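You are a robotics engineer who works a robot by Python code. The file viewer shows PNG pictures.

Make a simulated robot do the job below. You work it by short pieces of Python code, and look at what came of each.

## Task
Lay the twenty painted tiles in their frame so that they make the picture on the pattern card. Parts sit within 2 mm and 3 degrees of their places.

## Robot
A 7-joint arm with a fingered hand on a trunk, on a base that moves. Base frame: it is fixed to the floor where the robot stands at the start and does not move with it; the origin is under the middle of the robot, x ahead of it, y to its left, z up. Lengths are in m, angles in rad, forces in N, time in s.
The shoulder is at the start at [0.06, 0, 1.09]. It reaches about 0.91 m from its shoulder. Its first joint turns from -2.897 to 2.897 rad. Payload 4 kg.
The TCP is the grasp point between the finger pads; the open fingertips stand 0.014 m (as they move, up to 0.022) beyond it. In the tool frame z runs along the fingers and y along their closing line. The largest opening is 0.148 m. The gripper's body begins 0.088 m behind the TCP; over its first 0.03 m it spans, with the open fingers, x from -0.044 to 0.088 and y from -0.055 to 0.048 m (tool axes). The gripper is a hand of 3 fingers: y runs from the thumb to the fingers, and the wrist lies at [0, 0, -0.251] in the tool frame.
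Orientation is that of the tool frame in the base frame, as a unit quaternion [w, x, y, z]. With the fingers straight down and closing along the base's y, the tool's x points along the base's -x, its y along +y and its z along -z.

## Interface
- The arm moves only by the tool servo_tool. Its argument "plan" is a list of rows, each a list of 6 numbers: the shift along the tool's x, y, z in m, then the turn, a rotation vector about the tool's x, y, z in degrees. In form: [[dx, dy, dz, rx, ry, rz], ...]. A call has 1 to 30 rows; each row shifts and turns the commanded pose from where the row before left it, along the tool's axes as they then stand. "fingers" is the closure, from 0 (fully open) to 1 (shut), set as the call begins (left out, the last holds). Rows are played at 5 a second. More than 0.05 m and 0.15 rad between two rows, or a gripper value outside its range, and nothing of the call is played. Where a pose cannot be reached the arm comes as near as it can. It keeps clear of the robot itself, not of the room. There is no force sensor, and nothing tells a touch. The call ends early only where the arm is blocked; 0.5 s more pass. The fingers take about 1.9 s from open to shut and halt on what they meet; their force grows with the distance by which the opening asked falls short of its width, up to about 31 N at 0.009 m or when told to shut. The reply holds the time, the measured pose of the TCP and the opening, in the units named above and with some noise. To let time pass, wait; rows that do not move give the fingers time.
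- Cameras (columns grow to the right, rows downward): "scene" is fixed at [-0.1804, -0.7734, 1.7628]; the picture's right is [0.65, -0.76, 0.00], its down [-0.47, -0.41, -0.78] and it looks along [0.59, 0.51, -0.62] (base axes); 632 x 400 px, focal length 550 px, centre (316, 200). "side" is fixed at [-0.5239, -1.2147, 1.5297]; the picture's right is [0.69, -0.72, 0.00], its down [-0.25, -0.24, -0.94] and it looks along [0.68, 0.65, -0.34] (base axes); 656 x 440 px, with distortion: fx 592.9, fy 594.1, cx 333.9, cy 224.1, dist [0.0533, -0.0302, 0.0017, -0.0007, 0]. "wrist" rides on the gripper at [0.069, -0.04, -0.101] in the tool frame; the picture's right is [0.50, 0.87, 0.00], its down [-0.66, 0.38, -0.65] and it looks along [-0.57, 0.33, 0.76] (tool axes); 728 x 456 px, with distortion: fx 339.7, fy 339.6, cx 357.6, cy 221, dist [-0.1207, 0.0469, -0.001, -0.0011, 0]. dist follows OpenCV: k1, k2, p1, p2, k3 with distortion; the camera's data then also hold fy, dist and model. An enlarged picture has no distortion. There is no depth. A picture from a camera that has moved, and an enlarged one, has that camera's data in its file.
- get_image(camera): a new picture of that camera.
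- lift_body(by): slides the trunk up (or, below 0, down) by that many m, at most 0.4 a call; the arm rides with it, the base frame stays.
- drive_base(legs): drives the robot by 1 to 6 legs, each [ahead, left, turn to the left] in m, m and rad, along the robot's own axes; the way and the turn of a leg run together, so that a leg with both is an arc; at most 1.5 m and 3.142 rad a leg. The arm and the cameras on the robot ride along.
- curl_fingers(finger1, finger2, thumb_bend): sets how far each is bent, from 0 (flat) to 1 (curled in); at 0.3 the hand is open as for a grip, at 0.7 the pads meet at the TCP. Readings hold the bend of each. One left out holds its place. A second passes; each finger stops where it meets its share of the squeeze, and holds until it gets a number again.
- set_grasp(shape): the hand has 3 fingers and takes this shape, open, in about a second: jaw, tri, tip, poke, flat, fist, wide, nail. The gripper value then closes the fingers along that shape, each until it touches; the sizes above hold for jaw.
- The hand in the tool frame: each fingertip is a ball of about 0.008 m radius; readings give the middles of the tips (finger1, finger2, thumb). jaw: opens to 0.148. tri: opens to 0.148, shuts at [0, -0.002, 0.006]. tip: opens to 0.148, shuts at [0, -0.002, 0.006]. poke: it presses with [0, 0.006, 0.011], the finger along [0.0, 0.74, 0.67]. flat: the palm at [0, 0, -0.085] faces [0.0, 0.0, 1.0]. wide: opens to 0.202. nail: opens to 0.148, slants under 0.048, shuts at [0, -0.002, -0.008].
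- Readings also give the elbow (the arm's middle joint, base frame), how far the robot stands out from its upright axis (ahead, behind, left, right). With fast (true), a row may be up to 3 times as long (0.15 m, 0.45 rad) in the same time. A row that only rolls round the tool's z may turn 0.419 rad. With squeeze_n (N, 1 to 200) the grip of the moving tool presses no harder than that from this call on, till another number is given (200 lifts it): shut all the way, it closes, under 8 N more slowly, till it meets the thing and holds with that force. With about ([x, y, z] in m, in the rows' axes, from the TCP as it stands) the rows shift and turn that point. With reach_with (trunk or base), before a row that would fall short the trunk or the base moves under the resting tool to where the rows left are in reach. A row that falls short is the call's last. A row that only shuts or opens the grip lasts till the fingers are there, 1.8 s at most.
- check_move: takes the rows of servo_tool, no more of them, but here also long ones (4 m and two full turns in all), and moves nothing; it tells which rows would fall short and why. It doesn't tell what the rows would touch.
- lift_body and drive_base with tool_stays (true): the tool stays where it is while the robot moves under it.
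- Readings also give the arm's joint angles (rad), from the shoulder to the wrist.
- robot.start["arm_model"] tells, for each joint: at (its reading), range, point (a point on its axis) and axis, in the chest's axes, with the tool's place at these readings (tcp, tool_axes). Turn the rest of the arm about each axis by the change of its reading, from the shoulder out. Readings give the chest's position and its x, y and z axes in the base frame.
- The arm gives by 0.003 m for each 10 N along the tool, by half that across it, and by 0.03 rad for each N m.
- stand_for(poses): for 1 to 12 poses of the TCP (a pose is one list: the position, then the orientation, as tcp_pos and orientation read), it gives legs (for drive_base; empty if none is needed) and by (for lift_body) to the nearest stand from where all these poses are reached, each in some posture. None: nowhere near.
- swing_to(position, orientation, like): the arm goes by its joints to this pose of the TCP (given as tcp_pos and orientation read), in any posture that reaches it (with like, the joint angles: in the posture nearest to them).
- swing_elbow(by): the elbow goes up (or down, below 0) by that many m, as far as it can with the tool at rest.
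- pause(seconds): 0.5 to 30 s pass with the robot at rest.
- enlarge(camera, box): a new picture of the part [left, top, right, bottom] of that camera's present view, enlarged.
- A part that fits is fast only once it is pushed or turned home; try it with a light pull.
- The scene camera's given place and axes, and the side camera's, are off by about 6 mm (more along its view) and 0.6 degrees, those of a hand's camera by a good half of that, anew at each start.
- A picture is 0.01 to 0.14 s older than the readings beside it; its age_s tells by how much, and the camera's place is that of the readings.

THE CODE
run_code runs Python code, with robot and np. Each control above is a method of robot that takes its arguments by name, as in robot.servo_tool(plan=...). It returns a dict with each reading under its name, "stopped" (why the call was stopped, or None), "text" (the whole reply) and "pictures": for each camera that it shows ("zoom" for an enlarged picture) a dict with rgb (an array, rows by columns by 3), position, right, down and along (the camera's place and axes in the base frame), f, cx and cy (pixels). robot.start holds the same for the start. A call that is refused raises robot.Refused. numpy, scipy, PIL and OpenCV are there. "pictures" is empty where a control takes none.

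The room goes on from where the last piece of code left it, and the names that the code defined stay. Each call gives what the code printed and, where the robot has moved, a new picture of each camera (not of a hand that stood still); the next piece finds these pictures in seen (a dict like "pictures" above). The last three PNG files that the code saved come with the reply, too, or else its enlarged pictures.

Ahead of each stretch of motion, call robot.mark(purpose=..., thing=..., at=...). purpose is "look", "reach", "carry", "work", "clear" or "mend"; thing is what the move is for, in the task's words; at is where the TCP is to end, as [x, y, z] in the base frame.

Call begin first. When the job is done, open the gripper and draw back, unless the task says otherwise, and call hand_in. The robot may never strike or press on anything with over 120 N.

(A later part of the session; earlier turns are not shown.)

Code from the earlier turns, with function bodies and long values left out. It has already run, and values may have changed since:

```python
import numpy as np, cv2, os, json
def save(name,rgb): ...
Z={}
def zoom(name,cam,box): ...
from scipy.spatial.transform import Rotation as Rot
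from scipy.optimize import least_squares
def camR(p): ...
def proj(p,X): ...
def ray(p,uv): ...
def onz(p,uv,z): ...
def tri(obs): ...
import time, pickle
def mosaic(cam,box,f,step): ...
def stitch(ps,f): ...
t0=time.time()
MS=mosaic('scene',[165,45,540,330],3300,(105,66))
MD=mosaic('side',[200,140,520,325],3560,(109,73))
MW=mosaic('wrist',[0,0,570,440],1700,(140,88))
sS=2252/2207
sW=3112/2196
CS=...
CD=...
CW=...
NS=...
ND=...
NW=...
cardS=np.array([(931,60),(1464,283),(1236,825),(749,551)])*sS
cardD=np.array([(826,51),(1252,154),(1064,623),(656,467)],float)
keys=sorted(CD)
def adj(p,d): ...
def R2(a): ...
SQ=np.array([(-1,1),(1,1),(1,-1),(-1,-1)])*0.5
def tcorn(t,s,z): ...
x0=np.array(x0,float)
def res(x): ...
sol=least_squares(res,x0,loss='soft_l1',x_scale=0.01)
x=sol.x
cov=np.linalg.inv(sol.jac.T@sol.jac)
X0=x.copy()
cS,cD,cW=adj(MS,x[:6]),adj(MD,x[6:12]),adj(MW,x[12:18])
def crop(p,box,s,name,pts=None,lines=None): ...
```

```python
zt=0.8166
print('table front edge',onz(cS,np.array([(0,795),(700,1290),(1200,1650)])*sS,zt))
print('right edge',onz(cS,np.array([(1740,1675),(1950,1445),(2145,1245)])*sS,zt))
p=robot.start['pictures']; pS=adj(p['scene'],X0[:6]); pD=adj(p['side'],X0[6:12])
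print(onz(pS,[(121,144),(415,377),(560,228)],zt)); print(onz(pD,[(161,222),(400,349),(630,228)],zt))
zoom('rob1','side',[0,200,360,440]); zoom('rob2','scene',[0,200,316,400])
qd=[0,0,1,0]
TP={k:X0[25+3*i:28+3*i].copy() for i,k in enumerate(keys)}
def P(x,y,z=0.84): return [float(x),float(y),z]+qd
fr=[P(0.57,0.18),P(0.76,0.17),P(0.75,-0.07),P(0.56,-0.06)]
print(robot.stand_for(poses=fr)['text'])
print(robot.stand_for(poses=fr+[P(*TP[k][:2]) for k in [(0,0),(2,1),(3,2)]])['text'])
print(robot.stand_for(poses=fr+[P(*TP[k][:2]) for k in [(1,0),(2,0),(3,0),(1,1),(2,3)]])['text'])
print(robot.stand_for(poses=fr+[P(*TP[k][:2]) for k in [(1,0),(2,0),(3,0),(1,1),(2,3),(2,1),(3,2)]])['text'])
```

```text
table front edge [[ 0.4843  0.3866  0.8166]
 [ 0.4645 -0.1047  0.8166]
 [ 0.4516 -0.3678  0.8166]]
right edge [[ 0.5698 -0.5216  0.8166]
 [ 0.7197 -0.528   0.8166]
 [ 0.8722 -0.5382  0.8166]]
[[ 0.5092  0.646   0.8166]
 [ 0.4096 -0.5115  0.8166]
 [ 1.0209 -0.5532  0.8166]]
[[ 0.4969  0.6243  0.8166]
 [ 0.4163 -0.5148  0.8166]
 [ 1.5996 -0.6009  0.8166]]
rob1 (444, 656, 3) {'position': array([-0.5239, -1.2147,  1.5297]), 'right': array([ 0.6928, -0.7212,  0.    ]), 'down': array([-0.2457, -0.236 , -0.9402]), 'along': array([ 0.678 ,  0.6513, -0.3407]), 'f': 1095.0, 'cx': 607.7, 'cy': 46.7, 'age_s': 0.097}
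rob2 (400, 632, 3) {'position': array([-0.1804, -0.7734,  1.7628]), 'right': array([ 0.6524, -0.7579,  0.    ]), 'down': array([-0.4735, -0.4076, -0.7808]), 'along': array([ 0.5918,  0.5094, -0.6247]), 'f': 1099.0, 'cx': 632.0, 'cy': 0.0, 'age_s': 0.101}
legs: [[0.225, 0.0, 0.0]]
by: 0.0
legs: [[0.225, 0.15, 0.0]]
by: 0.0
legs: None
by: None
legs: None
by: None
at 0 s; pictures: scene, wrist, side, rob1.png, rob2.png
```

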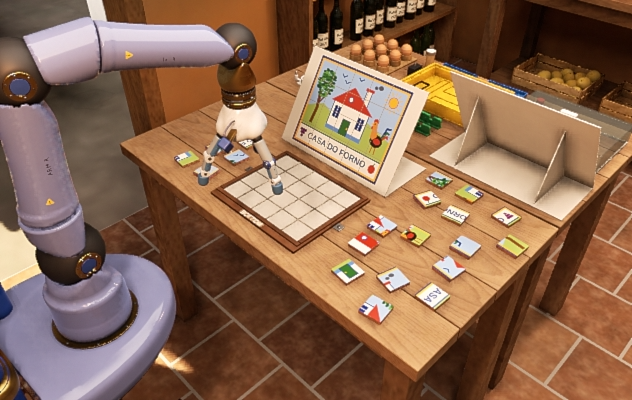

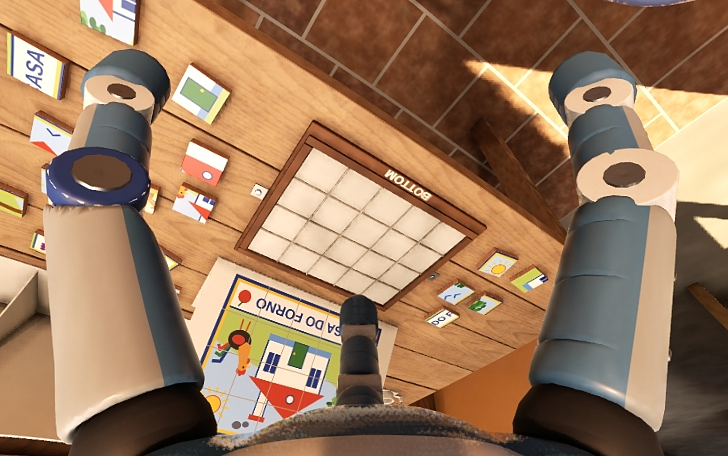

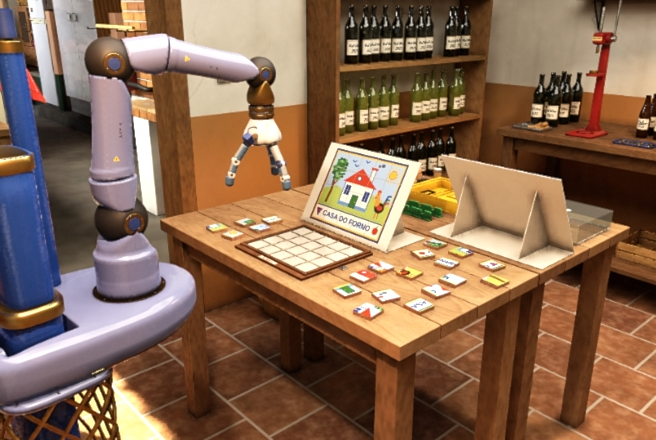

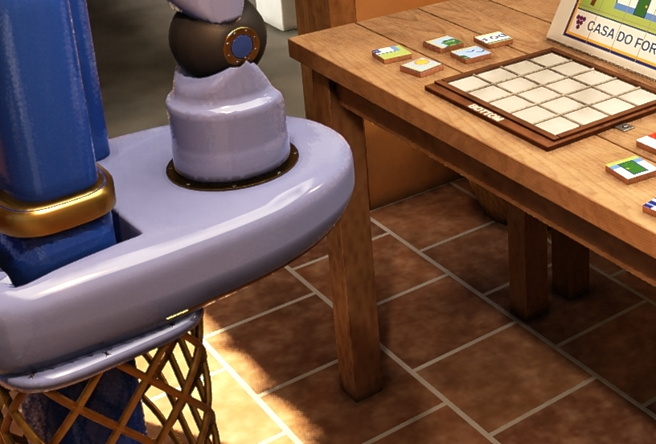

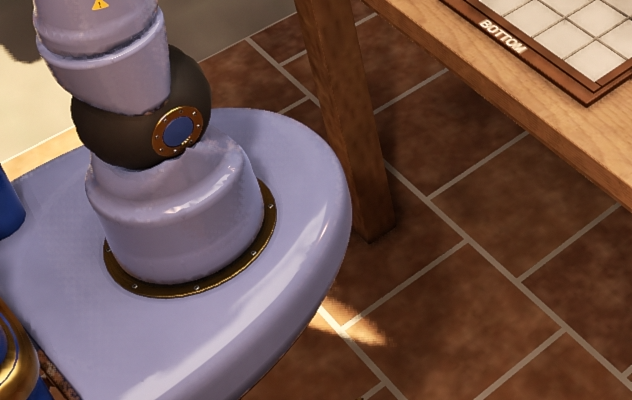

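```python
FR=X0[20:23].copy(); PITCH=0.06
def cell(k,FRm=None):
    F=FR if FRm is None else FRm
    return F[:2]+R2(F[2])@np.array([(1.5-k[0])*PITCH,(2-k[1])*PITCH])
for k in [(1,0),(2,3),(3,0),(2,0),(3,3),(3,4),(1,4),(3,2)]:
    a=robot.stand_for(poses=[P(*TP[k][:2])]); b=robot.stand_for(poses=[P(*TP[k][:2]),P(*cell(k),0.85)])
    print(k,TP[k][:2],cell(k),'|',a['legs'],a['by'],'|',b['legs'],b['by'])
for xx in (0.9,0.95,1.0,1.05,1.1,1.15):
    a=robot.stand_for(poses=[P(xx,0)]); print(xx,a['legs'],a['by'])
r1=adj(Z['rob1'],X0[6:12]); r2=adj(Z['rob2'],X0[:6])
for z in (0.93,0.92,0.9): print(z,proj(r1,[0.06,0,z]),proj(r2,[0.06,0,z]))
print(onz(r2,[(240,108),(300,125),(345,175),(352,225),(330,290),(280,360)],0.9))
print(onz(r1,[(300,118),(345,145),(354,180)],0.9))
for z in (0.86,0.84,0.82): print(z,onz(r1,[(330,235),(290,268),(205,305),(100,345),(10,380)],z))
```

```text
(1, 0) [ 0.9878 -0.2147] [0.701  0.1726] | [[0.45, -0.075, 0.0]] -0.3 | [[0.45, -0.075, 0.0]] -0.3
(2, 3) [ 0.9843 -0.3118] [ 0.628  -0.0025] | [[0.675, -0.75, 0.0]] 0.0 | [[0.45, -0.075, 0.0]] -0.3
(3, 0) [ 0.9628 -0.432 ] [0.5814 0.1814] | [[0.675, -0.75, 0.0]] 0.0 | None None
(2, 0) [ 0.8699 -0.4935] [0.6412 0.177 ] | [[0.375, -0.75, 0.0]] 0.0 | [[0.3, -0.15, 0.0]] 0.0
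(3, 3) [ 0.8832 -0.328 ] [0.5682 0.0019] | [[0.3, -0.15, 0.0]] 0.0 | [[0.3, -0.15, 0.0]] 0.0
(3, 4) [ 0.8908 -0.2356] [ 0.5638 -0.0579] | [[0.3, -0.15, 0.0]] 0.0 | [[0.375, -0.075, 0.0]] -0.3
(1, 4) [ 0.7923 -0.4066] [ 0.6835 -0.0667] | [[0.3, -0.15, 0.0]] 0.0 | [[0.3, -0.15, 0.0]] 0.0
(3, 2) [0.7737 0.341 ] [0.5726 0.0617] | [[0.225, 0.15, 0.0]] 0.0 | [[0.225, 0.15, 0.0]] 0.0
0.9 [[0.3, 0.0, 0.0]] 0.0
0.95 [[0.45, 0.0, 0.0]] -0.3
1.0 [[0.525, 0.075, 0.0], [0.0, 0.0, 0.262]] -0.3
1.05 [[0.525, 0.075, 0.0], [0.0, 0.0, 0.262]] -0.3
1.1 [[0.525, 0.075, 0.0], [0.0, 0.0, 0.262]] -0.3
1.15 None None
0.93 [[237.2529 155.5478]] [[195.9585 222.7895]]
0.92 [[238.1366 162.6894]] [[198.58   229.4569]]
0.9 [[239.8911 176.8694]] [[203.7316 242.559 ]]
[[ 0.1908  0.1356  0.9   ]
 [ 0.2188  0.0626  0.9   ]
 [ 0.2059 -0.0339  0.9   ]
 [ 0.1693 -0.093   0.9   ]
 [ 0.1071 -0.1401  0.9   ]
 [ 0.032  -0.1675  0.9   ]]
[[ 0.2148  0.1112  0.9   ]
 [ 0.2077 -0.014   0.9   ]
 [ 0.1561 -0.1122  0.9   ]]
0.86 [[ 0.0942 -0.1476  0.86  ]
 [ 0.0195 -0.1804  0.86  ]
 [-0.0855 -0.1817  0.86  ]
 [-0.1957 -0.1732  0.86  ]
 [-0.2809 -0.1679  0.86  ]]
0.84 [[ 0.1127 -0.1159  0.84  ]
 [ 0.0358 -0.1496  0.84  ]
 [-0.0724 -0.1509  0.84  ]
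 [-0.1859 -0.1422  0.84  ]
 [-0.2736 -0.1368  0.84  ]]
0.82 [[ 0.1312 -0.0841  0.82  ]
 [ 0.0521 -0.1188  0.82  ]
 [-0.0592 -0.1202  0.82  ]
 [-0.176  -0.1112  0.82  ]
 [-0.2663 -0.1056  0.82  ]]
at 0 s; pictures: scene, wrist, side
```

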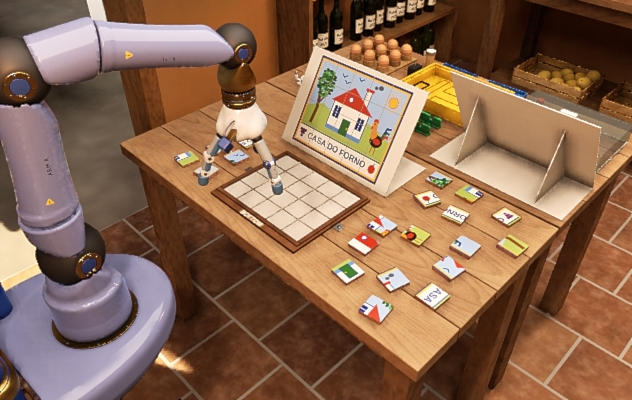

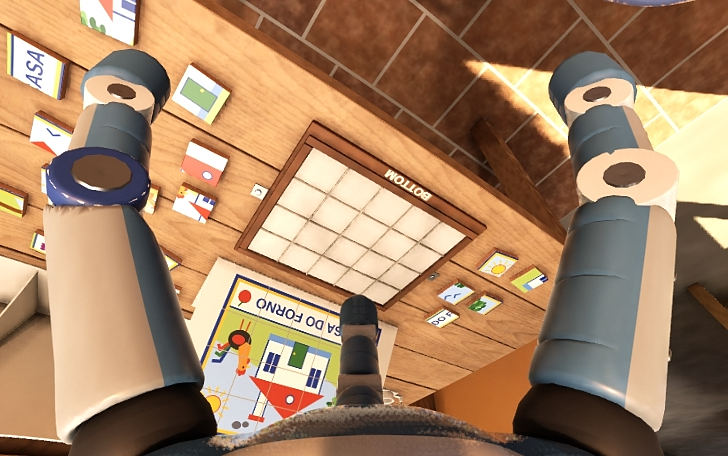

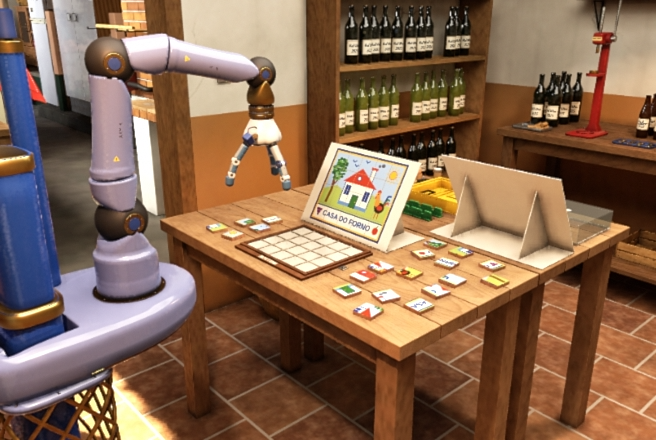

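```python
cS,cD,cW=adj(MS,X0[:6]),adj(MD,X0[6:12]),adj(MW,X0[12:18])
N=120
Hc=cv2.getPerspectiveTransform(np.float32([[0,0],[5*N,0],[5*N,4*N],[0,4*N]])-0.5,np.float32(cardS))
card=cv2.warpPerspective(cS['rgb'],Hc,(5*N,4*N),flags=cv2.WARP_INVERSE_MAP|cv2.INTER_CUBIC)
def sample(p,X,img=None):
    sh=X.shape[:-1]; uv=proj(p,X.reshape(-1,3)).astype(np.float32).reshape(*sh,2)
    return cv2.remap(p['rgb'] if img is None else img,uv[...,0],uv[...,1],cv2.INTER_LINEAR)
def topview(p,c,a,z,half,res=0.0005):
    n=int(round(2*half/res)); g=(np.arange(n)+0.5)*res-half
    U,V=np.meshgrid(-g,-g,indexing='ij') # up=+x, left=+y
    xy=np.stack([U,V],-1)@R2(a).T+np.array(c[:2]); return sample(p,np.dstack([xy,np.full((n,n),z)]))
YAW={}; out=np.zeros((4*N,5*N,3),np.uint8)
for k in keys:
    c=cW if k in [(0,0),(0,4),(3,2)] else cS
    best=[]
    for q in range(4):
        im=topview(c,TP[k],TP[k][2]+q*np.pi/2,X0[18],0.028)
        for kk in keys:
            ref=card[kk[0]*N+4:kk[0]*N+116,kk[1]*N+4:kk[1]*N+116]
            s=cv2.matchTemplate(cv2.GaussianBlur(ref,(0,0),1.5),cv2.GaussianBlur(im,(0,0),1.5)[4:-4,4:-4],cv2.TM_CCOEFF_NORMED).max()
            best.append((round(float(s),2),kk,q))
    best.sort(reverse=True); q=[b for b in best if b[1]==k][0][2]; YAW[k]=(TP[k][2]+q*np.pi/2+np.pi)%(2*np.pi)-np.pi
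    print(k,best[:2],np.degrees(YAW[k]).round(1))
    out[k[0]*N+4:k[0]*N+116,k[1]*N+4:k[1]*N+116]=topview(c,TP[k],YAW[k],X0[18],0.028)
save('a.png',np.hstack([card,out]))
```

```text
(0, 0) [(0.99, (0, 0), 1), (0.55, (2, 4), 3)] 89.0
(0, 1) [(0.97, (0, 1), 1), (0.34, (3, 0), 0)] 82.8
(0, 2) [(0.99, (0, 2), 2), (0.45, (0, 4), 2)] 168.8
(0, 3) [(0.99, (0, 3), 1), (0.33, (1, 4), 2)] 70.3
(0, 4) [(1.0, (0, 4), 3), (0.55, (0, 0), 2)] -84.7
(1, 0) [(0.98, (1, 0), 3), (0.52, (0, 0), 0)] -94.9
(1, 1) [(0.99, (1, 1), 3), (0.32, (1, 2), 3)] -87.0
(1, 2) [(1.0, (1, 2), 0), (0.44, (2, 4), 3)] -2.5
(1, 3) [(0.99, (1, 3), 0), (0.31, (1, 2), 2)] -3.9
(1, 4) [(0.99, (1, 4), 3), (0.54, (0, 1), 2)] -93.0
(2, 0) [(0.88, (2, 0), 1), (0.46, (2, 4), 3)] 83.2
(2, 1) [(0.94, (2, 1), 2), (0.54, (2, 3), 0)] 169.9
(2, 2) [(0.99, (2, 2), 3), (0.71, (2, 2), 1)] -101.3
(2, 3) [(0.99, (2, 3), 3), (0.54, (2, 1), 1)] -96.5
(2, 4) [(0.99, (2, 4), 1), (0.53, (0, 0), 3)] 89.1
(3, 0) [(0.97, (3, 0), 3), (0.6, (3, 4), 1)] -100.9
(3, 1) [(0.98, (3, 1), 3), (0.67, (3, 2), 3)] -96.9
(3, 2) [(0.99, (3, 2), 3), (0.73, (3, 3), 3)] -99.2
(3, 3) [(0.99, (3, 3), 2), (0.73, (3, 2), 2)] -177.8
(3, 4) [(0.99, (3, 4), 3), (0.65, (3, 0), 1)] -114.1
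at 0 s; pictures: a.png
```

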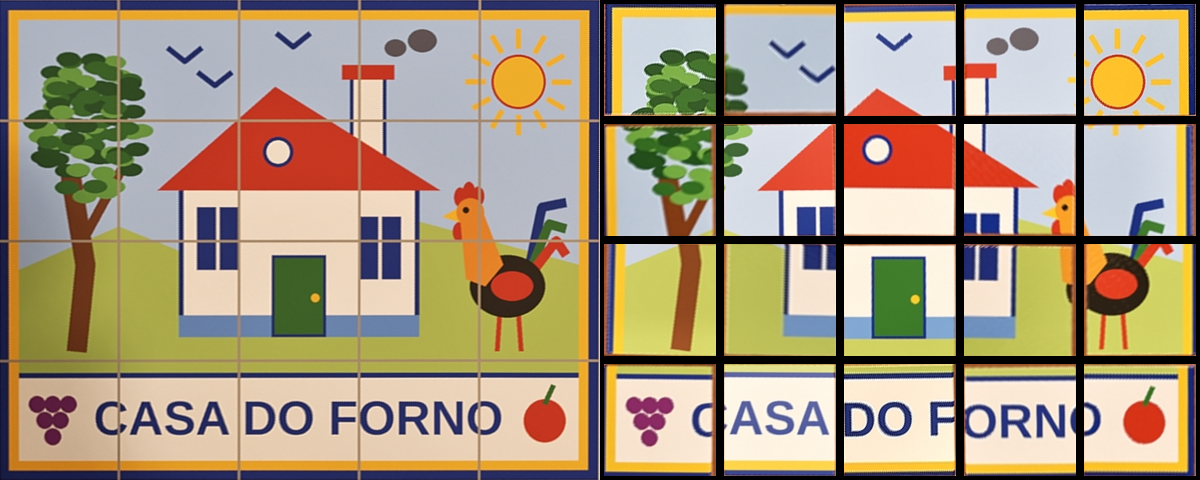

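```python
for n,a,b in [('cardTR',(1557,285),(1328,141)),('cardBR',(1295,893),(1114,675)),('cardBL',(686,552),(602,478)),('plate',(1538,731),(1348,593)),('c2top',(1680,155),(1447,90)),('c2plate',(1556,654),(1372,551)),('strutTop',(1845,306),(1595,212)),('strutFoot',(1710,711),(1505,583)),('strut2',(2174,937),(1905,715))]:
    X,e=tri([(cS,np.array(a)*sS),(cD,b)]); print(n,X,np.round(e,4))
def Rdown(psi): return Rot.from_euler('z',psi).as_matrix()@np.diag([-1.,1,-1])
def q2R(q): return Rot.from_quat([q[1],q[2],q[3],q[0]]).as_matrix()
def R2q(R): q=Rot.from_matrix(R).as_quat(); return [float(q[3]),float(q[0]),float(q[1]),float(q[2])]
def row(p0,R0,p1,R1): return [float(v) for v in np.r_[R0.T@(np.array(p1)-p0),np.degrees(Rot.from_matrix(R0.T@R1).as_rotvec())]]
p0=np.array(robot.start['tcp_pos']); R0=q2R(robot.start['orientation'])
for xx in (0.66,0.68,0.70,0.71,0.72):
    r=robot.check_move(plan=[row(p0,R0,[xx,0,0.84],Rdown(-1.57))]); print(xx,r['text'])
for xx in (0.36,0.33,0.30,0.27):
    r=robot.check_move(plan=[row(p0,R0,[0.45,0,0.84],Rdown(-1.57)),row(np.array([0.45,0,0.84]),Rdown(-1.57),[xx,0,0.84],Rdown(-1.57))]); print(xx,r['text'])
print(r.keys())
print([m for m in dir(robot) if not m.startswith('_')])
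```

```text
cardTR [ 0.9761 -0.1533  1.0814] [0.0001 0.0001]
cardBR [ 0.8308 -0.1389  0.819 ] [0.0004 0.0004]
cardBL [0.8582 0.2811 0.8188] [0. 0.]
plate [ 1.0175 -0.1542  0.8172] [0.0004 0.0004]
c2top [ 1.1252 -0.1272  1.0799] [0.0006 0.0006]
c2plate [ 1.0816 -0.1249  0.8173] [0.0002 0.0002]
strutTop [ 1.1472 -0.2133  1.0217] [0.0003 0.0003]
strutFoot [ 1.0847 -0.2123  0.8201] [0.0003 0.0003]
strut2 [ 1.0645 -0.464   0.8211] [0.0002 0.0002]
0.66 every row is in reach
fingertips at the last pose, as now bent (base frame): [[0.703, 0.071, 0.834], [0.703, -0.071, 0.834], [0.58, -0.001, 0.834]]
0.68 every row is in reach
fingertips at the last pose, as now bent (base frame): [[0.723, 0.071, 0.834], [0.723, -0.071, 0.834], [0.6, -0.001, 0.834]]
0.7 every row is in reach
fingertips at the last pose, as now bent (base frame): [[0.743, 0.071, 0.834], [0.743, -0.071, 0.834], [0.62, -0.001, 0.834]]
0.71 every row is in reach
fingertips at the last pose, as now bent (base frame): [[0.753, 0.071, 0.835], [0.753, -0.071, 0.835], [0.63, 0.0, 0.834]]
0.72 every row is in reach
fingertips at the last pose, as now bent (base frame): [[0.763, 0.071, 0.835], [0.763, -0.071, 0.835], [0.64, 0.0, 0.834]]
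0.36 every row is in reach
fingertips at the last pose, as now bent (base frame): [[0.403, 0.07, 0.834], [0.403, -0.072, 0.834], [0.28, -0.001, 0.834]]
0.33 every row is in reach
fingertips at the last pose, as now bent (base frame): [[0.373, 0.07, 0.834], [0.373, -0.072, 0.834], [0.25, -0.001, 0.833]]
0.3 would fall short: row 2 (row 2: joint 4 at its end (1 is at the shoulder); short by 0.019 m and 0.0 rad; the last pose is in reach with the trunk moved by -0.1 m; with reach_with the robot looks for a place from which the rows are in reach)
fingertips at the last pose, as now bent (base frame): [[0.343, 0.07, 0.834], [0.343, -0.072, 0.834], [0.22, -0.001, 0.833]]
0.27 would fall short: row 2 (row 2: joint 4 at its end (1 is at the shoulder); short by 0.049 m and 0.0 rad; the last pose is in reach with the trunk moved by -0.15 m; with reach_with the robot looks for a place from which the rows are in reach)
fingertips at the last pose, as now bent (base frame): [[0.313, 0.07, 0.834], [0.313, -0.072, 0.834], [0.19, -0.002, 0.833]]
dict_keys(['stopped', 'text', 'would fall short', 'fingertips at the last pose, as now bent (base frame)', 'pictures'])
['Refused', 'start']
at 0 s; pictures: scene, wrist, side
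```

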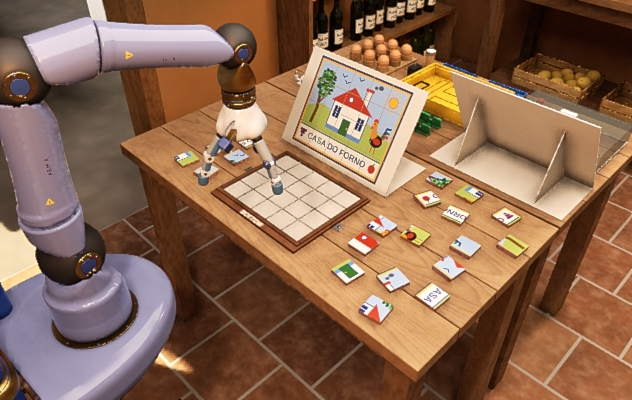

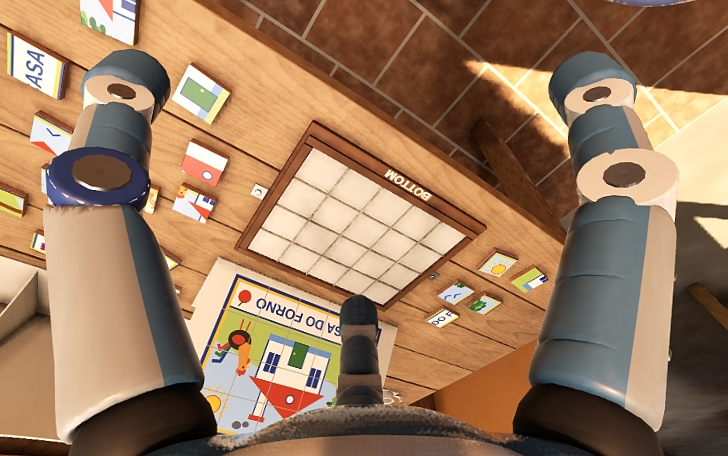

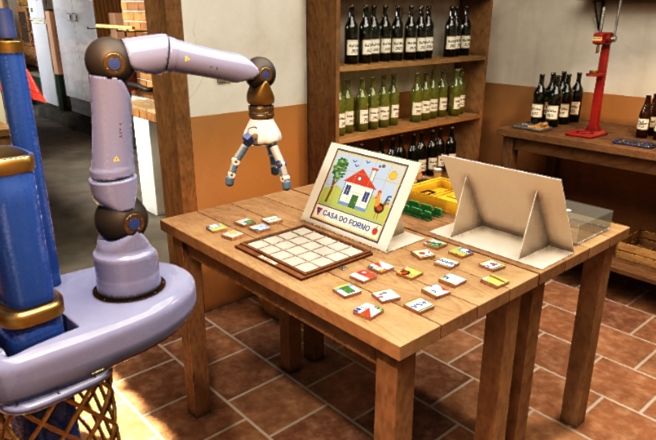

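```python
import random, math
FA=FR[2]
ST={0:np.array([0.23,-0.065]),1:np.array([0.325,-0.155])}
OFF=0.026
def wrap(a): return (a+np.pi)%(2*np.pi)-np.pi
def ydir(psi): return np.array([-np.sin(psi),np.cos(psi)])
def sqdist(pt,c,a,h=0.028):
    q=np.abs((pt-c)@R2(a))-h; return np.linalg.norm(np.maximum(q,0))
def options(k,st):
    sh=ST[st]+[0.06,0]; o=[]
    for kp in (1,0,-1,-2,-3):
        pp=FA+kp*np.pi/2
        for n in (-1,0,1):
            rot=wrap(YAW[k]-FA)+2*np.pi*n
            if abs(rot)>3.4: continue
            pk=pp+rot
            a=TP[k][:2]+OFF*ydir(pk); b=cell(k)+OFF*ydir(pp); pen=0
            for t,ps in ((a,pk),(b,pp)):
                d=t-sh; r=np.linalg.norm(d); q7=math.atan2(d[1],d[0])-ps-1.56
                if abs(q7)>2.75 or r>0.642 or r<0.272: pen=None;break
                pen+=max(0,r-0.61)*30+max(0,0.30-r)*30+max(0,abs(q7)-2.3)
                cam=t+0.08*np.array([np.cos(ps+np.radians(210)),np.sin(ps+np.radians(210))])
                if np.linalg.norm(cam-ST[st]-[0.045,0])<0.175+0.05: pen+=3
            if pen is None: continue
            if k==(1,0) and ydir(pk)[1]>-0.9: continue
            y=ydir(pk); xx=np.array([y[1],-y[0]]); c=TP[k][:2]
            tips=[c-0.042*y,c+0.042*y+0.022*xx,c+0.042*y-0.022*xx]
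            block={kk:max(0,0.02-min(sqdist(t,TP[kk][:2],TP[kk][2]) for t in tips)) for kk in keys if kk!=k}
            block={kk:v for kk,v in block.items() if v>0}
            nb=[(k[0],k[1]-1),(k[0],k[1]+1)] if kp%2==0 else [(k[0]-1,k[1]),(k[0]+1,k[1])]
            o.append(dict(pk=pk,pp=pp,a=a,b=b,pen=pen,block=block,nb=nb,kp=kp))
    return o
OP={(k,s):options(k,s) for k in keys for s in (0,1)}
for k in keys: print(k,[[ (int(np.degrees(o['pk'])),int(np.degrees(o['pp'])),round(o['pen'],1)) for o in OP[k,s]] for s in (0,1)])
def evalu(order,n0,placed0=(),start=(np.array([0.609,-0.17]),0.0),ret=False):
    placed=set(placed0); D=[(0,start[0],start[1],[])]
    for i,k in enumerate(order):
        os_=OP[k,0 if i<n0 else 1]
        if not os_: return (1e9,None) if ret else 1e9
        E=[]
        for o in os_:
            c=o['pen']+sum(v*500 for kk,v in o['block'].items() if kk not in placed)+(3 if any(n in placed for n in o['nb']) else 0)
            b=min(D,key=lambda d:d[0]+0.5*abs(d[2]-o['pk']))
            E.append((b[0]+0.5*abs(b[2]-o['pk'])+c+2*math.dist(b[1],o['a']),o['b'],o['pp'],b[3]+[o] if ret else None))
        D=E; placed.add(k)
    b=min(D,key=lambda d:d[0]); return (b[0],b[3]) if ret else b[0]
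def anneal(g0,g1,it=15000,**kw):
    g=[list(g0),list(g1)]; c=evalu(g[0]+g[1],len(g[0]),**kw); best=(c,[list(a) for a in g])
    for t in range(it):
        T=1.5*(1-t/it)+0.02; h=[list(a) for a in g]; s=0 if random.random()<0.75 else 1
        if not h[s]: continue
        e=h[s].pop(random.randrange(len(h[s]))); s2=s if random.random()<0.85 else 1-s
        h[s2].insert(random.randint(0,len(h[s2])),e); d=evalu(h[0]+h[1],len(h[0]),**kw)
        if d<c or random.random()<math.exp((c-d)/T): g,c=h,d
        if c<best[0]: best=(c,[list(a) for a in g])
    return best
g1=[(1,0),(2,3),(3,0),(2,0),(3,3)]; g0=[k for k in keys if k not in g1]
t0=time.time(); B=min([anneal(g0,g1) for i in range(4)],key=lambda b:b[0]); print(time.time()-t0,B)
ORDER=B[1][0]+B[1][1]; N0=len(B[1][0]); c,PL=evalu(ORDER,N0,ret=True)
for i,(k,o) in enumerate(zip(ORDER,PL)): print(i,k,int(np.degrees(o['pk'])),int(np.degrees(o['pp'])),round(o['pen'],1),'drop' if any(n in ORDER[:i] for n in o['nb']) else '',{kk:round(v,4) for kk,v in o['block'].items() if kk not in ORDER[:i]})
```

```text
(0, 0) [[(88, -4, 0), (-1, -94, np.float64(0.5)), (-91, -184, np.float64(0.4))], [(88, -4, np.float64(0.1)), (-91, -184, np.float64(0.8))]]
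(0, 1) [[(82, -4, 0), (-7, -94, 0), (-97, -184, 0)], [(82, -4, 0), (-7, -94, 0), (-97, -184, 0)]]
(0, 2) [[(-191, -4, 0), (-281, -94, np.float64(0.3)), (-11, -184, 0)], [(-101, 85, np.float64(0.2)), (-191, -4, 0), (-281, -94, np.float64(0.3)), (-11, -184, 0)]]
(0, 3) [[(-19, -94, 0), (-109, -184, 0)], [(-109, -184, np.float64(0.1))]]
(0, 4) [[(-84, -4, 0), (-174, -94, np.float64(0.1))], [(-84, -4, 0), (-174, -94, np.float64(0.3))]]
(1, 0) [[], [(-184, -94, 0)]]
(1, 1) [[(2, 85, np.float64(0.6)), (-87, -4, 0), (-177, -94, 0), (-267, -184, 0)], []]
(1, 2) [[(-2, -4, 0), (-92, -94, 0), (-182, -184, 0)], [(-92, -94, np.float64(0.4))]]
(1, 3) [[(-3, -4, 0), (-93, -94, 0), (-183, -184, 0)], [(-3, -4, 0), (-93, -94, 0), (-183, -184, 0)]]
(1, 4) [[(-93, -4, np.float64(0.6)), (-183, -94, np.float64(0.3)), (-273, -184, np.float64(0.3))], [(-3, 85, np.float64(0.8)), (-93, -4, 0), (-183, -94, 0), (-273, -184, np.float64(0.3))]]
(2, 0) [[], [(-6, -94, 0), (-96, -184, np.float64(0.4))]]
(2, 1) [[(-100, 85, np.float64(0.2)), (79, -94, 0), (-10, -184, 0)], [(-100, 85, 0), (79, -94, 0), (-10, -184, np.float64(0.7))]]
(2, 2) [[(-11, 85, np.float64(0.5)), (-101, -4, 0), (-191, -94, 0), (-281, -184, np.float64(1.0))], []]
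(2, 3) [[], [(-186, -94, np.float64(0.4))]]
(2, 4) [[(0, -94, 0), (-90, -184, 0)], [(0, -94, np.float64(0.6))]]
(3, 0) [[], [(-10, 85, np.float64(0.7))]]
(3, 1) [[(-6, 85, np.float64(0.1)), (-96, -4, 0), (-186, -94, 0), (-276, -184, np.float64(0.1))], [(-6, 85, 0), (-96, -4, 0), (-186, -94, 0), (-276, -184, np.float64(0.3))]]
(3, 2) [[(-189, -94, np.float64(0.2))], [(-189, -94, np.float64(0.3))]]
(3, 3) [[(-267, -94, np.float64(0.8)), (2, -184, np.float64(1.5))], []]
(3, 4) [[(-204, -94, np.float64(0.3))], []]
1.055060625076294 (1000000000.0, [[(0, 0), (0, 1), (0, 2), (0, 3), (0, 4), (1, 1), (1, 2), (1, 3), (1, 4), (2, 1), (2, 2), (2, 4), (3, 1), (3, 2), (3, 4)], [(1, 0), (2, 3), (3, 0), (2, 0), (3, 3)]])
Traceback (most recent call last):
  File "code12", line 61, in <module>
    for i,(k,o) in enumerate(zip(ORDER,PL)): print(i,k,int(np.degrees(o['pk'])),int(np.degrees(o['pp'])),round(o['pen'],1),'drop' if any(n in ORDER[:i] for n in o['nb']) else '',{kk:round(v,4) for kk,v in o['block'].items() if kk not in ORDER[:i]})
                             ~~~^^^^^^^^^^
TypeError: 'NoneType' object is not iterable
at 0 s; pictures: none, as the robot has not moved
```

```python
g1=[(1,0),(2,3),(3,0),(2,0)]; g0=[k for k in keys if k not in g1]
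t0=time.time(); B=min([anneal(g0,g1,it=20000) for i in range(4)],key=lambda b:b[0]); print(time.time()-t0,B)
ORDER=B[1][0]+B[1][1]; N0=len(B[1][0]); c,PL=evalu(ORDER,N0,ret=True)
def showplan():
    for i,(k,o) in enumerate(zip(ORDER,PL)): print(i,k,int(np.degrees(o['pk'])),int(np.degrees(o['pp'])),round(o['pen'],1),'drop' if any(n in ORDER[:i] for n in o['nb']) else '',{kk:round(float(v),4) for kk,v in o['block'].items() if kk not in ORDER[:i]})
showplan()
```

```text
15.704311847686768 (np.float64(33.71143611409473), [[(1, 2), (0, 2), (3, 3), (1, 1), (3, 2), (0, 4), (3, 4), (2, 2), (0, 3), (2, 4)], [(1, 0), (1, 4), (3, 0), (0, 0), (0, 1), (2, 3), (1, 3), (2, 0), (3, 1), (2, 1)]])
0 (1, 2) -2 -4 0  {}
1 (0, 2) -11 -184 0  {}
2 (3, 3) -267 -94 0.8  {}
3 (1, 1) -177 -94 0  {}
4 (3, 2) -189 -94 0.2  {}
5 (0, 4) -174 -94 0.1  {}
6 (3, 4) -204 -94 0.3  {}
7 (2, 2) -101 -4 0  {}
8 (0, 3) -19 -94 0  {}
9 (2, 4) -90 -184 0  {}
10 (1, 0) -184 -94 0  {}
11 (1, 4) -93 -4 0  {}
12 (3, 0) -10 85 0.7  {}
13 (0, 0) 88 -4 0.1  {}
14 (0, 1) -97 -184 0 drop {}
15 (2, 3) -186 -94 0.4 drop {}
16 (1, 3) -93 -94 0 drop {}
17 (2, 0) -96 -184 0.4  {}
18 (3, 1) -186 -94 0  {}
19 (2, 1) -100 85 0 drop {}
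at 0 s; pictures: none, as the robot has not moved
```

```python
LOG=[]
def keep(r,tag=''):
    global S
    S={k:v for k,v in r.items() if k!='pictures'}; S['tag']=tag; LOG.append(S); return r
robot.mark(purpose='reach',thing='tile with the round window',at=[0.64,-0.185,0.84])
r=keep(robot.lift_body(by=0.055),'lift'); print(r['text'])
r=keep(robot.drive_base(legs=[[0.23,-0.065,0.0]]),'drive'); print(r['text']); print(r['pictures'].keys())
```

```text
time_s: 1.3
tcp_pos: [0.3809, -0.1074, 1.1969]
orientation: [-0.001, 0.001, 1.0, 0.0]
width: 0.1479
shape: jaw
bend: [0.3, 0.3, 0.3]
fingertips: [[0.0713, 0.0411, 0.0064], [-0.0711, 0.0414, 0.0063], [-0.0002, -0.0819, 0.0053]]
joint angles: [-0.042, -0.068, -0.346, 1.855, -0.024, 1.351, -1.869]
elbow: [0.0716, -0.0116, 1.4813]
trunk travel left (down, up): [-0.58, 0.01]
robot x, y, heading: [-0.0005, 0.0013, -0.004]
stands out: [0.463, 0.285, 0.318, 0.261]
chest position: [-0.0014, -0.0002, 1.1445]
chest axes: [[1.0, 0.0, 0.0], [0.0, 1.0, -0.0001], [0.0, 0.0001, 1.0]]
time_s: 3.5
tcp_pos: [0.6086, -0.1747, 1.1971]
orientation: [-0.001, 0.002, 1.0, 0.0]
width: 0.1479
shape: jaw
bend: [0.3, 0.3, 0.3]
fingertips: [[0.0713, 0.0411, 0.0064], [-0.0711, 0.0414, 0.0063], [-0.0002, -0.0819, 0.0053]]
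joint angles: [-0.042, -0.068, -0.347, 1.852, -0.024, 1.353, -1.871]
elbow: [0.2998, -0.0801, 1.4816]
trunk travel left (down, up): [-0.58, 0.01]
robot x, y, heading: [0.2282, -0.0662, -0.004]
stands out: [0.464, 0.352, 0.318, 0.309]
chest position: [0.2279, -0.063, 1.1447]
chest axes: [[1.0, -0.0025, 0.0], [0.0025, 1.0, -0.0002], [0.0, 0.0002, 1.0]]
dict_keys([])
at 4 s; pictures: scene, wrist, side
```

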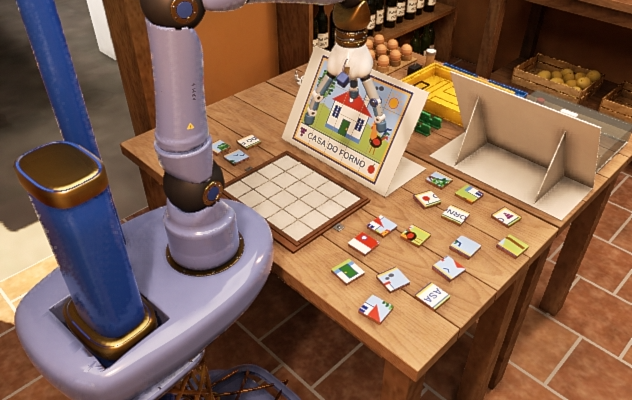

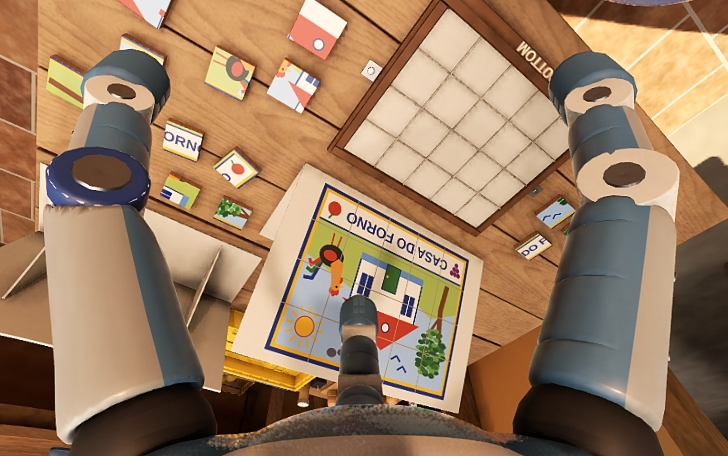

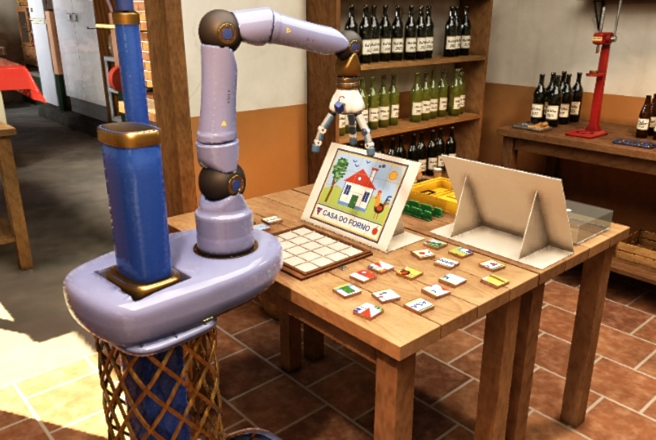

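```python
for i in range(3):
    r=robot.get_image(camera='wrist'); w=r['pictures']['wrist']; print(r['text'][:300].replace('\n',' | ')); print(w['position'],w['along'],w['right'])
print(seen['wrist']['position'],seen['wrist']['along'])
W1=w; S1=S
MW1=mosaic('wrist',[140,0,600,410],1020,(236,148)); save('a.png',MW1['rgb']); print(MW1['rgb'].shape)
for k in [(1,0),(2,3),(3,0),(2,0)]:
    a=robot.stand_for(poses=[P(*TP[k][:2])]); print(k,a['legs'],a['by'])
for xx in (0.9,0.95,1.0,1.05,1.1):
    a=robot.stand_for(poses=[P(xx,-0.06)]); print(xx,a['legs'],a['by'])
```

```text
taken
[ 0.541 -0.212  1.299] [ 0.5664  0.3264 -0.7568] [-0.4993  0.8665 -0.0001]
taken
[ 0.541 -0.212  1.299] [ 0.5664  0.3264 -0.7568] [-0.4993  0.8665 -0.0001]
taken
[ 0.541 -0.212  1.299] [ 0.5664  0.3264 -0.7568] [-0.4993  0.8665 -0.0001]
[ 0.541 -0.212  1.299] [ 0.5664  0.3264 -0.7568]
(1331, 1519, 3)
(1, 0) [[0.225, 0.0, 0.0]] 0.0
(2, 3) [[0.225, 0.0, 0.0]] 0.0
(3, 0) [[0.3, 0.0, 0.0]] 0.0
(2, 0) [[0.3, 0.0, 0.0]] 0.0
0.9 [[0.15, 0.0, 0.0]] 0.0
0.95 [[0.15, 0.0, 0.0]] 0.0
1.0 [[0.225, 0.0, 0.0]] 0.0
1.05 [[0.3, 0.0, 0.0]] 0.0
1.1 [[0.3, 0.0, 0.0]] 0.0
at 4 s; pictures: scene, wrist, side, a.png
```

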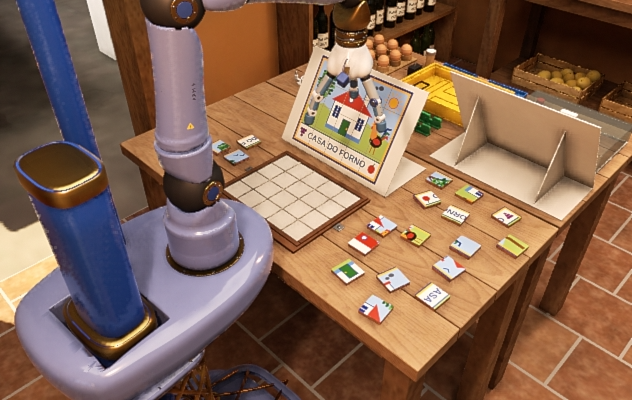

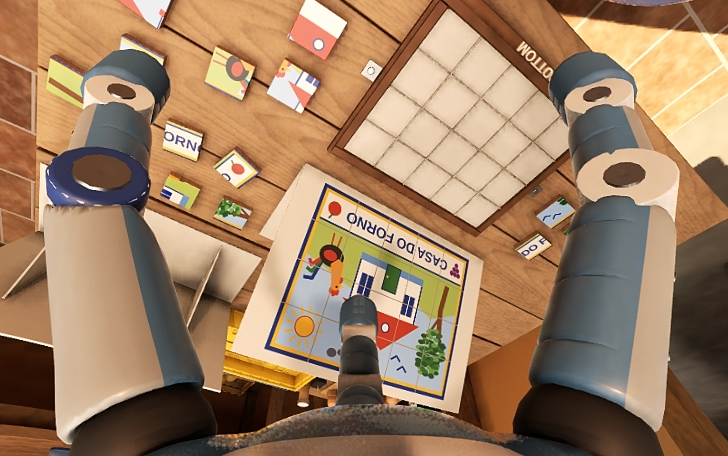

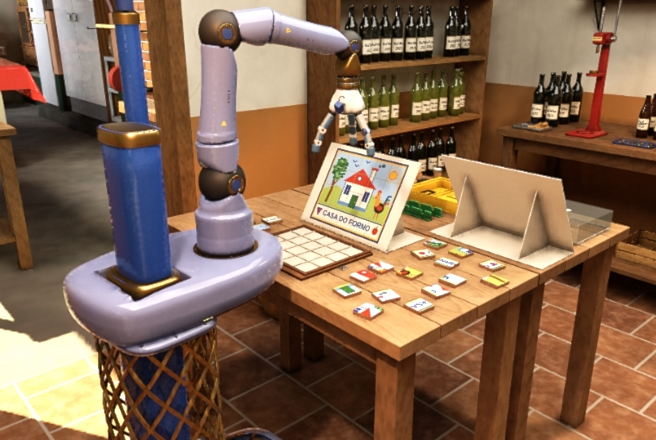

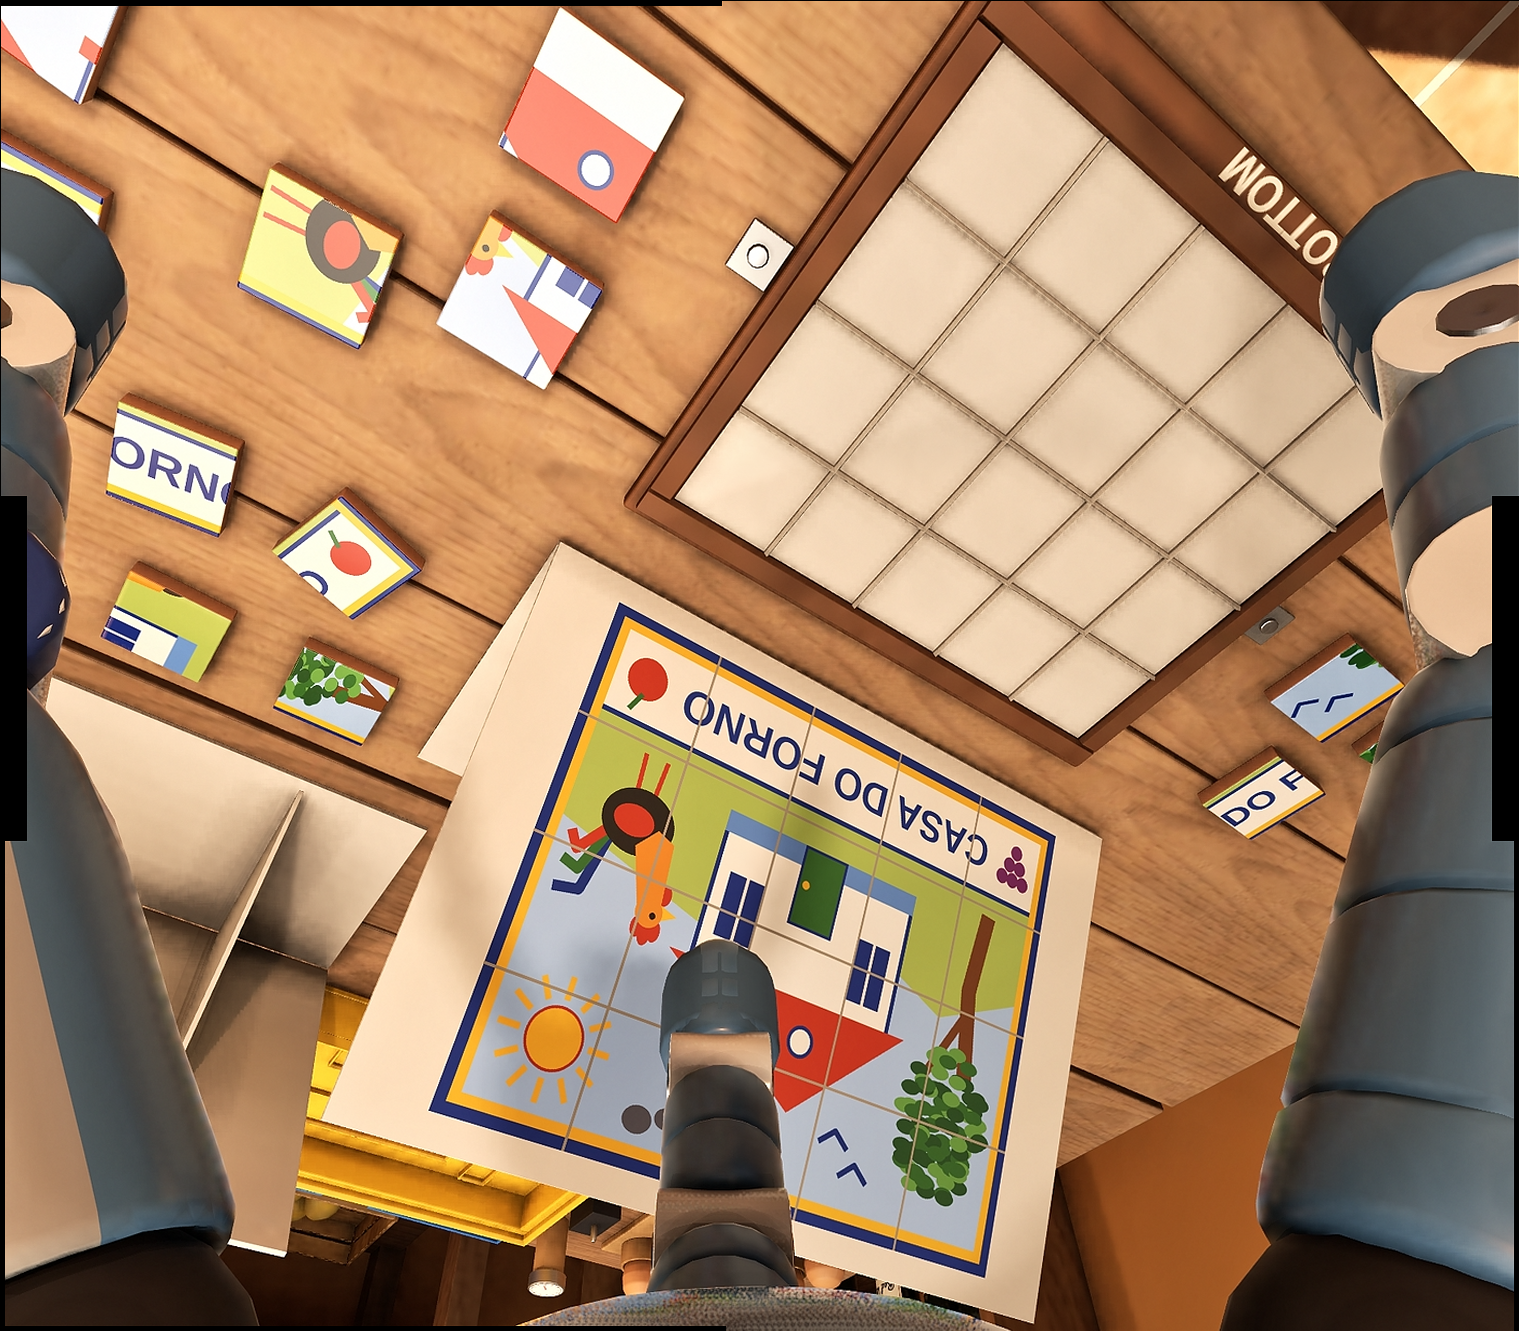

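```python
CAMT=np.array([0.069,-0.04,-0.101])
w0=robot.start['pictures']['wrist']
RCT=np.array([[0.501,0.8655,0],[-0.6546,0.3788,-0.6543],[-0.5663,0.3279,0.7562]]) # camera axes in tool frame (first guess)
def psi_of(R,near):
    a=np.arctan2(-R[0,1],R[1,1]); return near+wrap(a-near)
def smooth(s): return s*s*(3-2*s)
def rows_from(poses,p0,R0):
    out=[]
    for p,R in poses:
        out.append(row(p0,R0,p,R)); p0,R0=np.array(p,float),R
    return out
def trap(n,a=0.3):
    t=np.linspace(0,1,2001); v=np.minimum(1,np.minimum(t,1-t)/a+0.15); s=np.r_[0,np.cumsum((v[1:]+v[:-1])/2)]; s/=s[-1]
    return np.interp(np.arange(1,n+1)/n,t,s)
CMD=dict(p=np.array([0.610,-0.1725,1.198]),psi=0.0)
def play(poses,**kw):
    rows=rows_from([(p,Rdown(a)) for p,a in poses],CMD['p'],Rdown(CMD['psi']))
    r=keep(robot.servo_tool(plan=rows,**kw),'servo'); CMD['p']=np.array(poses[-1][0],float); CMD['psi']=poses[-1][1]
    S['cmd']=(CMD['p'].copy(),CMD['psi'])
    R=q2R(r['orientation'])
    print('t',r['time_s'],'n',len(rows),'stopped',r['stopped'],'tcp-cmd mm',((np.array(r['tcp_pos'])-CMD['p'])*1000).round(1),'rot deg',np.degrees(Rot.from_matrix(R@Rdown(CMD['psi']).T).as_rotvec()).round(2),'q',r['joint angles'],'trunk',r['trunk travel left (down, up)'])
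    return r
def line(p1,psi1=None,n=None,step=0.04):
    p0=CMD['p']; a0=CMD['psi']; psi1=a0 if psi1 is None else psi1; p1=np.array(p1,float)
    n=n or max(1,int(np.ceil(max(np.linalg.norm(p1-p0)/step,abs(psi1-a0)/0.11))))
    return [(p0+(p1-p0)*s,a0+(psi1-a0)*s) for s in trap(n)]
k=(1,2); o=PL[0]
r=play(line([*o['a'],0.878],o['pk'],step=0.034),fingers=0.2,squeeze_n=8); print(r['text'])
r=keep(robot.curl_fingers(finger1=0.60,finger2=0.60),'curl'); print(r['text'])
W2=robot.get_image(camera='wrist')['pictures']['wrist']; S2=S; print(W2['position'],W2['along'],W2['right'])
```

```text
t 6.0 n 10 stopped None tcp-cmd mm [-2.6 -2.1  0.5] rot deg [-0.11  0.   -0.29] q [0.147, 0.569, -0.211, 2.173, 0.271, 0.426, -2.098] trunk [-0.58, 0.01]
time_s: 6.0
tcp_pos: [0.6377, -0.1873, 0.8785]
orientation: [0.0, 0.024, 1.0, -0.001]
width: 0.118
shape: jaw
bend: [0.38, 0.38, 0.39]
fingertips: [[0.0583, 0.0339, 0.0056], [-0.0584, 0.0345, 0.0059], [0.0002, -0.0668, 0.0061]]
joint angles: [0.147, 0.569, -0.211, 2.173, 0.271, 0.426, -2.098]
elbow: [0.4942, -0.1035, 1.4105]
joints allow a turn about the tool's z of: [5.934, -2.094]
trunk travel left (down, up): [-0.58, 0.01]
robot x, y, heading: [0.2279, -0.0662, -0.004]
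stands out: [0.489, 0.352, 0.318, 0.309]
chest position: [0.2275, -0.0631, 1.1447]
chest axes: [[1.0, -0.0026, 0.0001], [0.0026, 1.0, -0.0001], [-0.0001, 0.0001, 1.0]]
time_s: 7.4
tcp_pos: [0.6379, -0.1873, 0.8787]
orientation: [0.0, 0.024, 1.0, -0.001]
width: 0.0842
shape: fingers
bend: [0.49, 0.49, 0.4]
fingertips: [[0.0402, 0.0229, 0.0067], [-0.0412, 0.0231, 0.0072], [0.0002, -0.0668, 0.0061]]
joint angles: [0.147, 0.567, -0.211, 2.173, 0.271, 0.426, -2.098]
elbow: [0.4942, -0.1035, 1.4105]
trunk travel left (down, up): [-0.58, 0.01]
robot x, y, heading: [0.2279, -0.0662, -0.004]
stands out: [0.483, 0.352, 0.318, 0.309]
chest position: [0.2277, -0.0631, 1.1447]
chest axes: [[1.0, -0.0026, -0.0001], [0.0026, 1.0, 0.0], [0.0001, 0.0, 1.0]]
[ 0.5681 -0.2227  0.9791] [ 0.5799  0.2964 -0.7588] [-0.4575  0.8892 -0.0023]
at 7 s; pictures: scene, wrist, side
```

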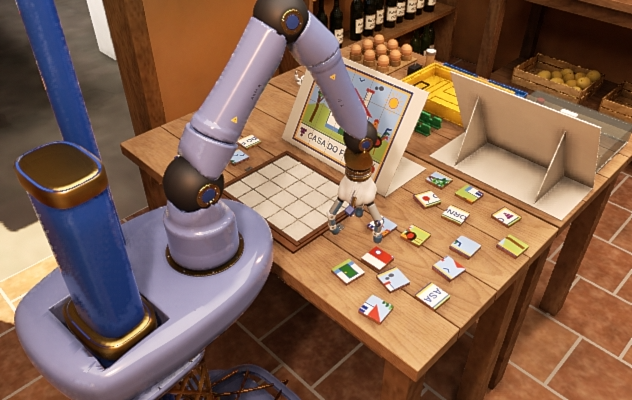

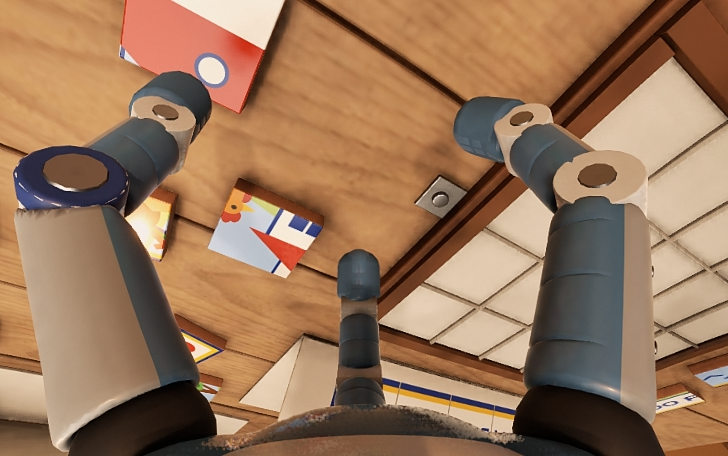

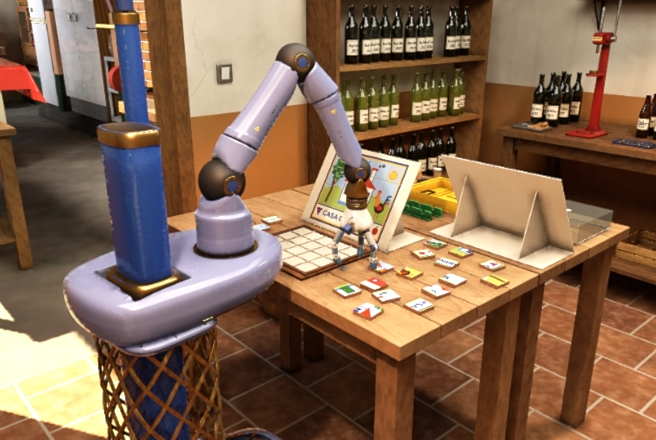

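```python
def zoomc(cam,box):
    p=robot.enlarge(camera=cam,box=box)['pictures']['zoom']; p=dict(p); p['cx']-=0.5; p['cy']-=0.5
    return adj(p,X0[:6]) if cam=='scene' else adj(p,X0[6:12]) if cam=='side' else p
a=zoomc('scene',[300,185,440,300]); b=zoomc('side',[310,225,420,305])
L=[tcorn(TP[k],0.056,X0[18])[[0,1,2,3,0]] for k in keys]
crop(a,(0,0,632,400),2,'a.png',lines=L); crop(b,(0,0,656,440),2,'b.png',lines=L)
```

```text
at 7 s; pictures: a.png, b.png
```

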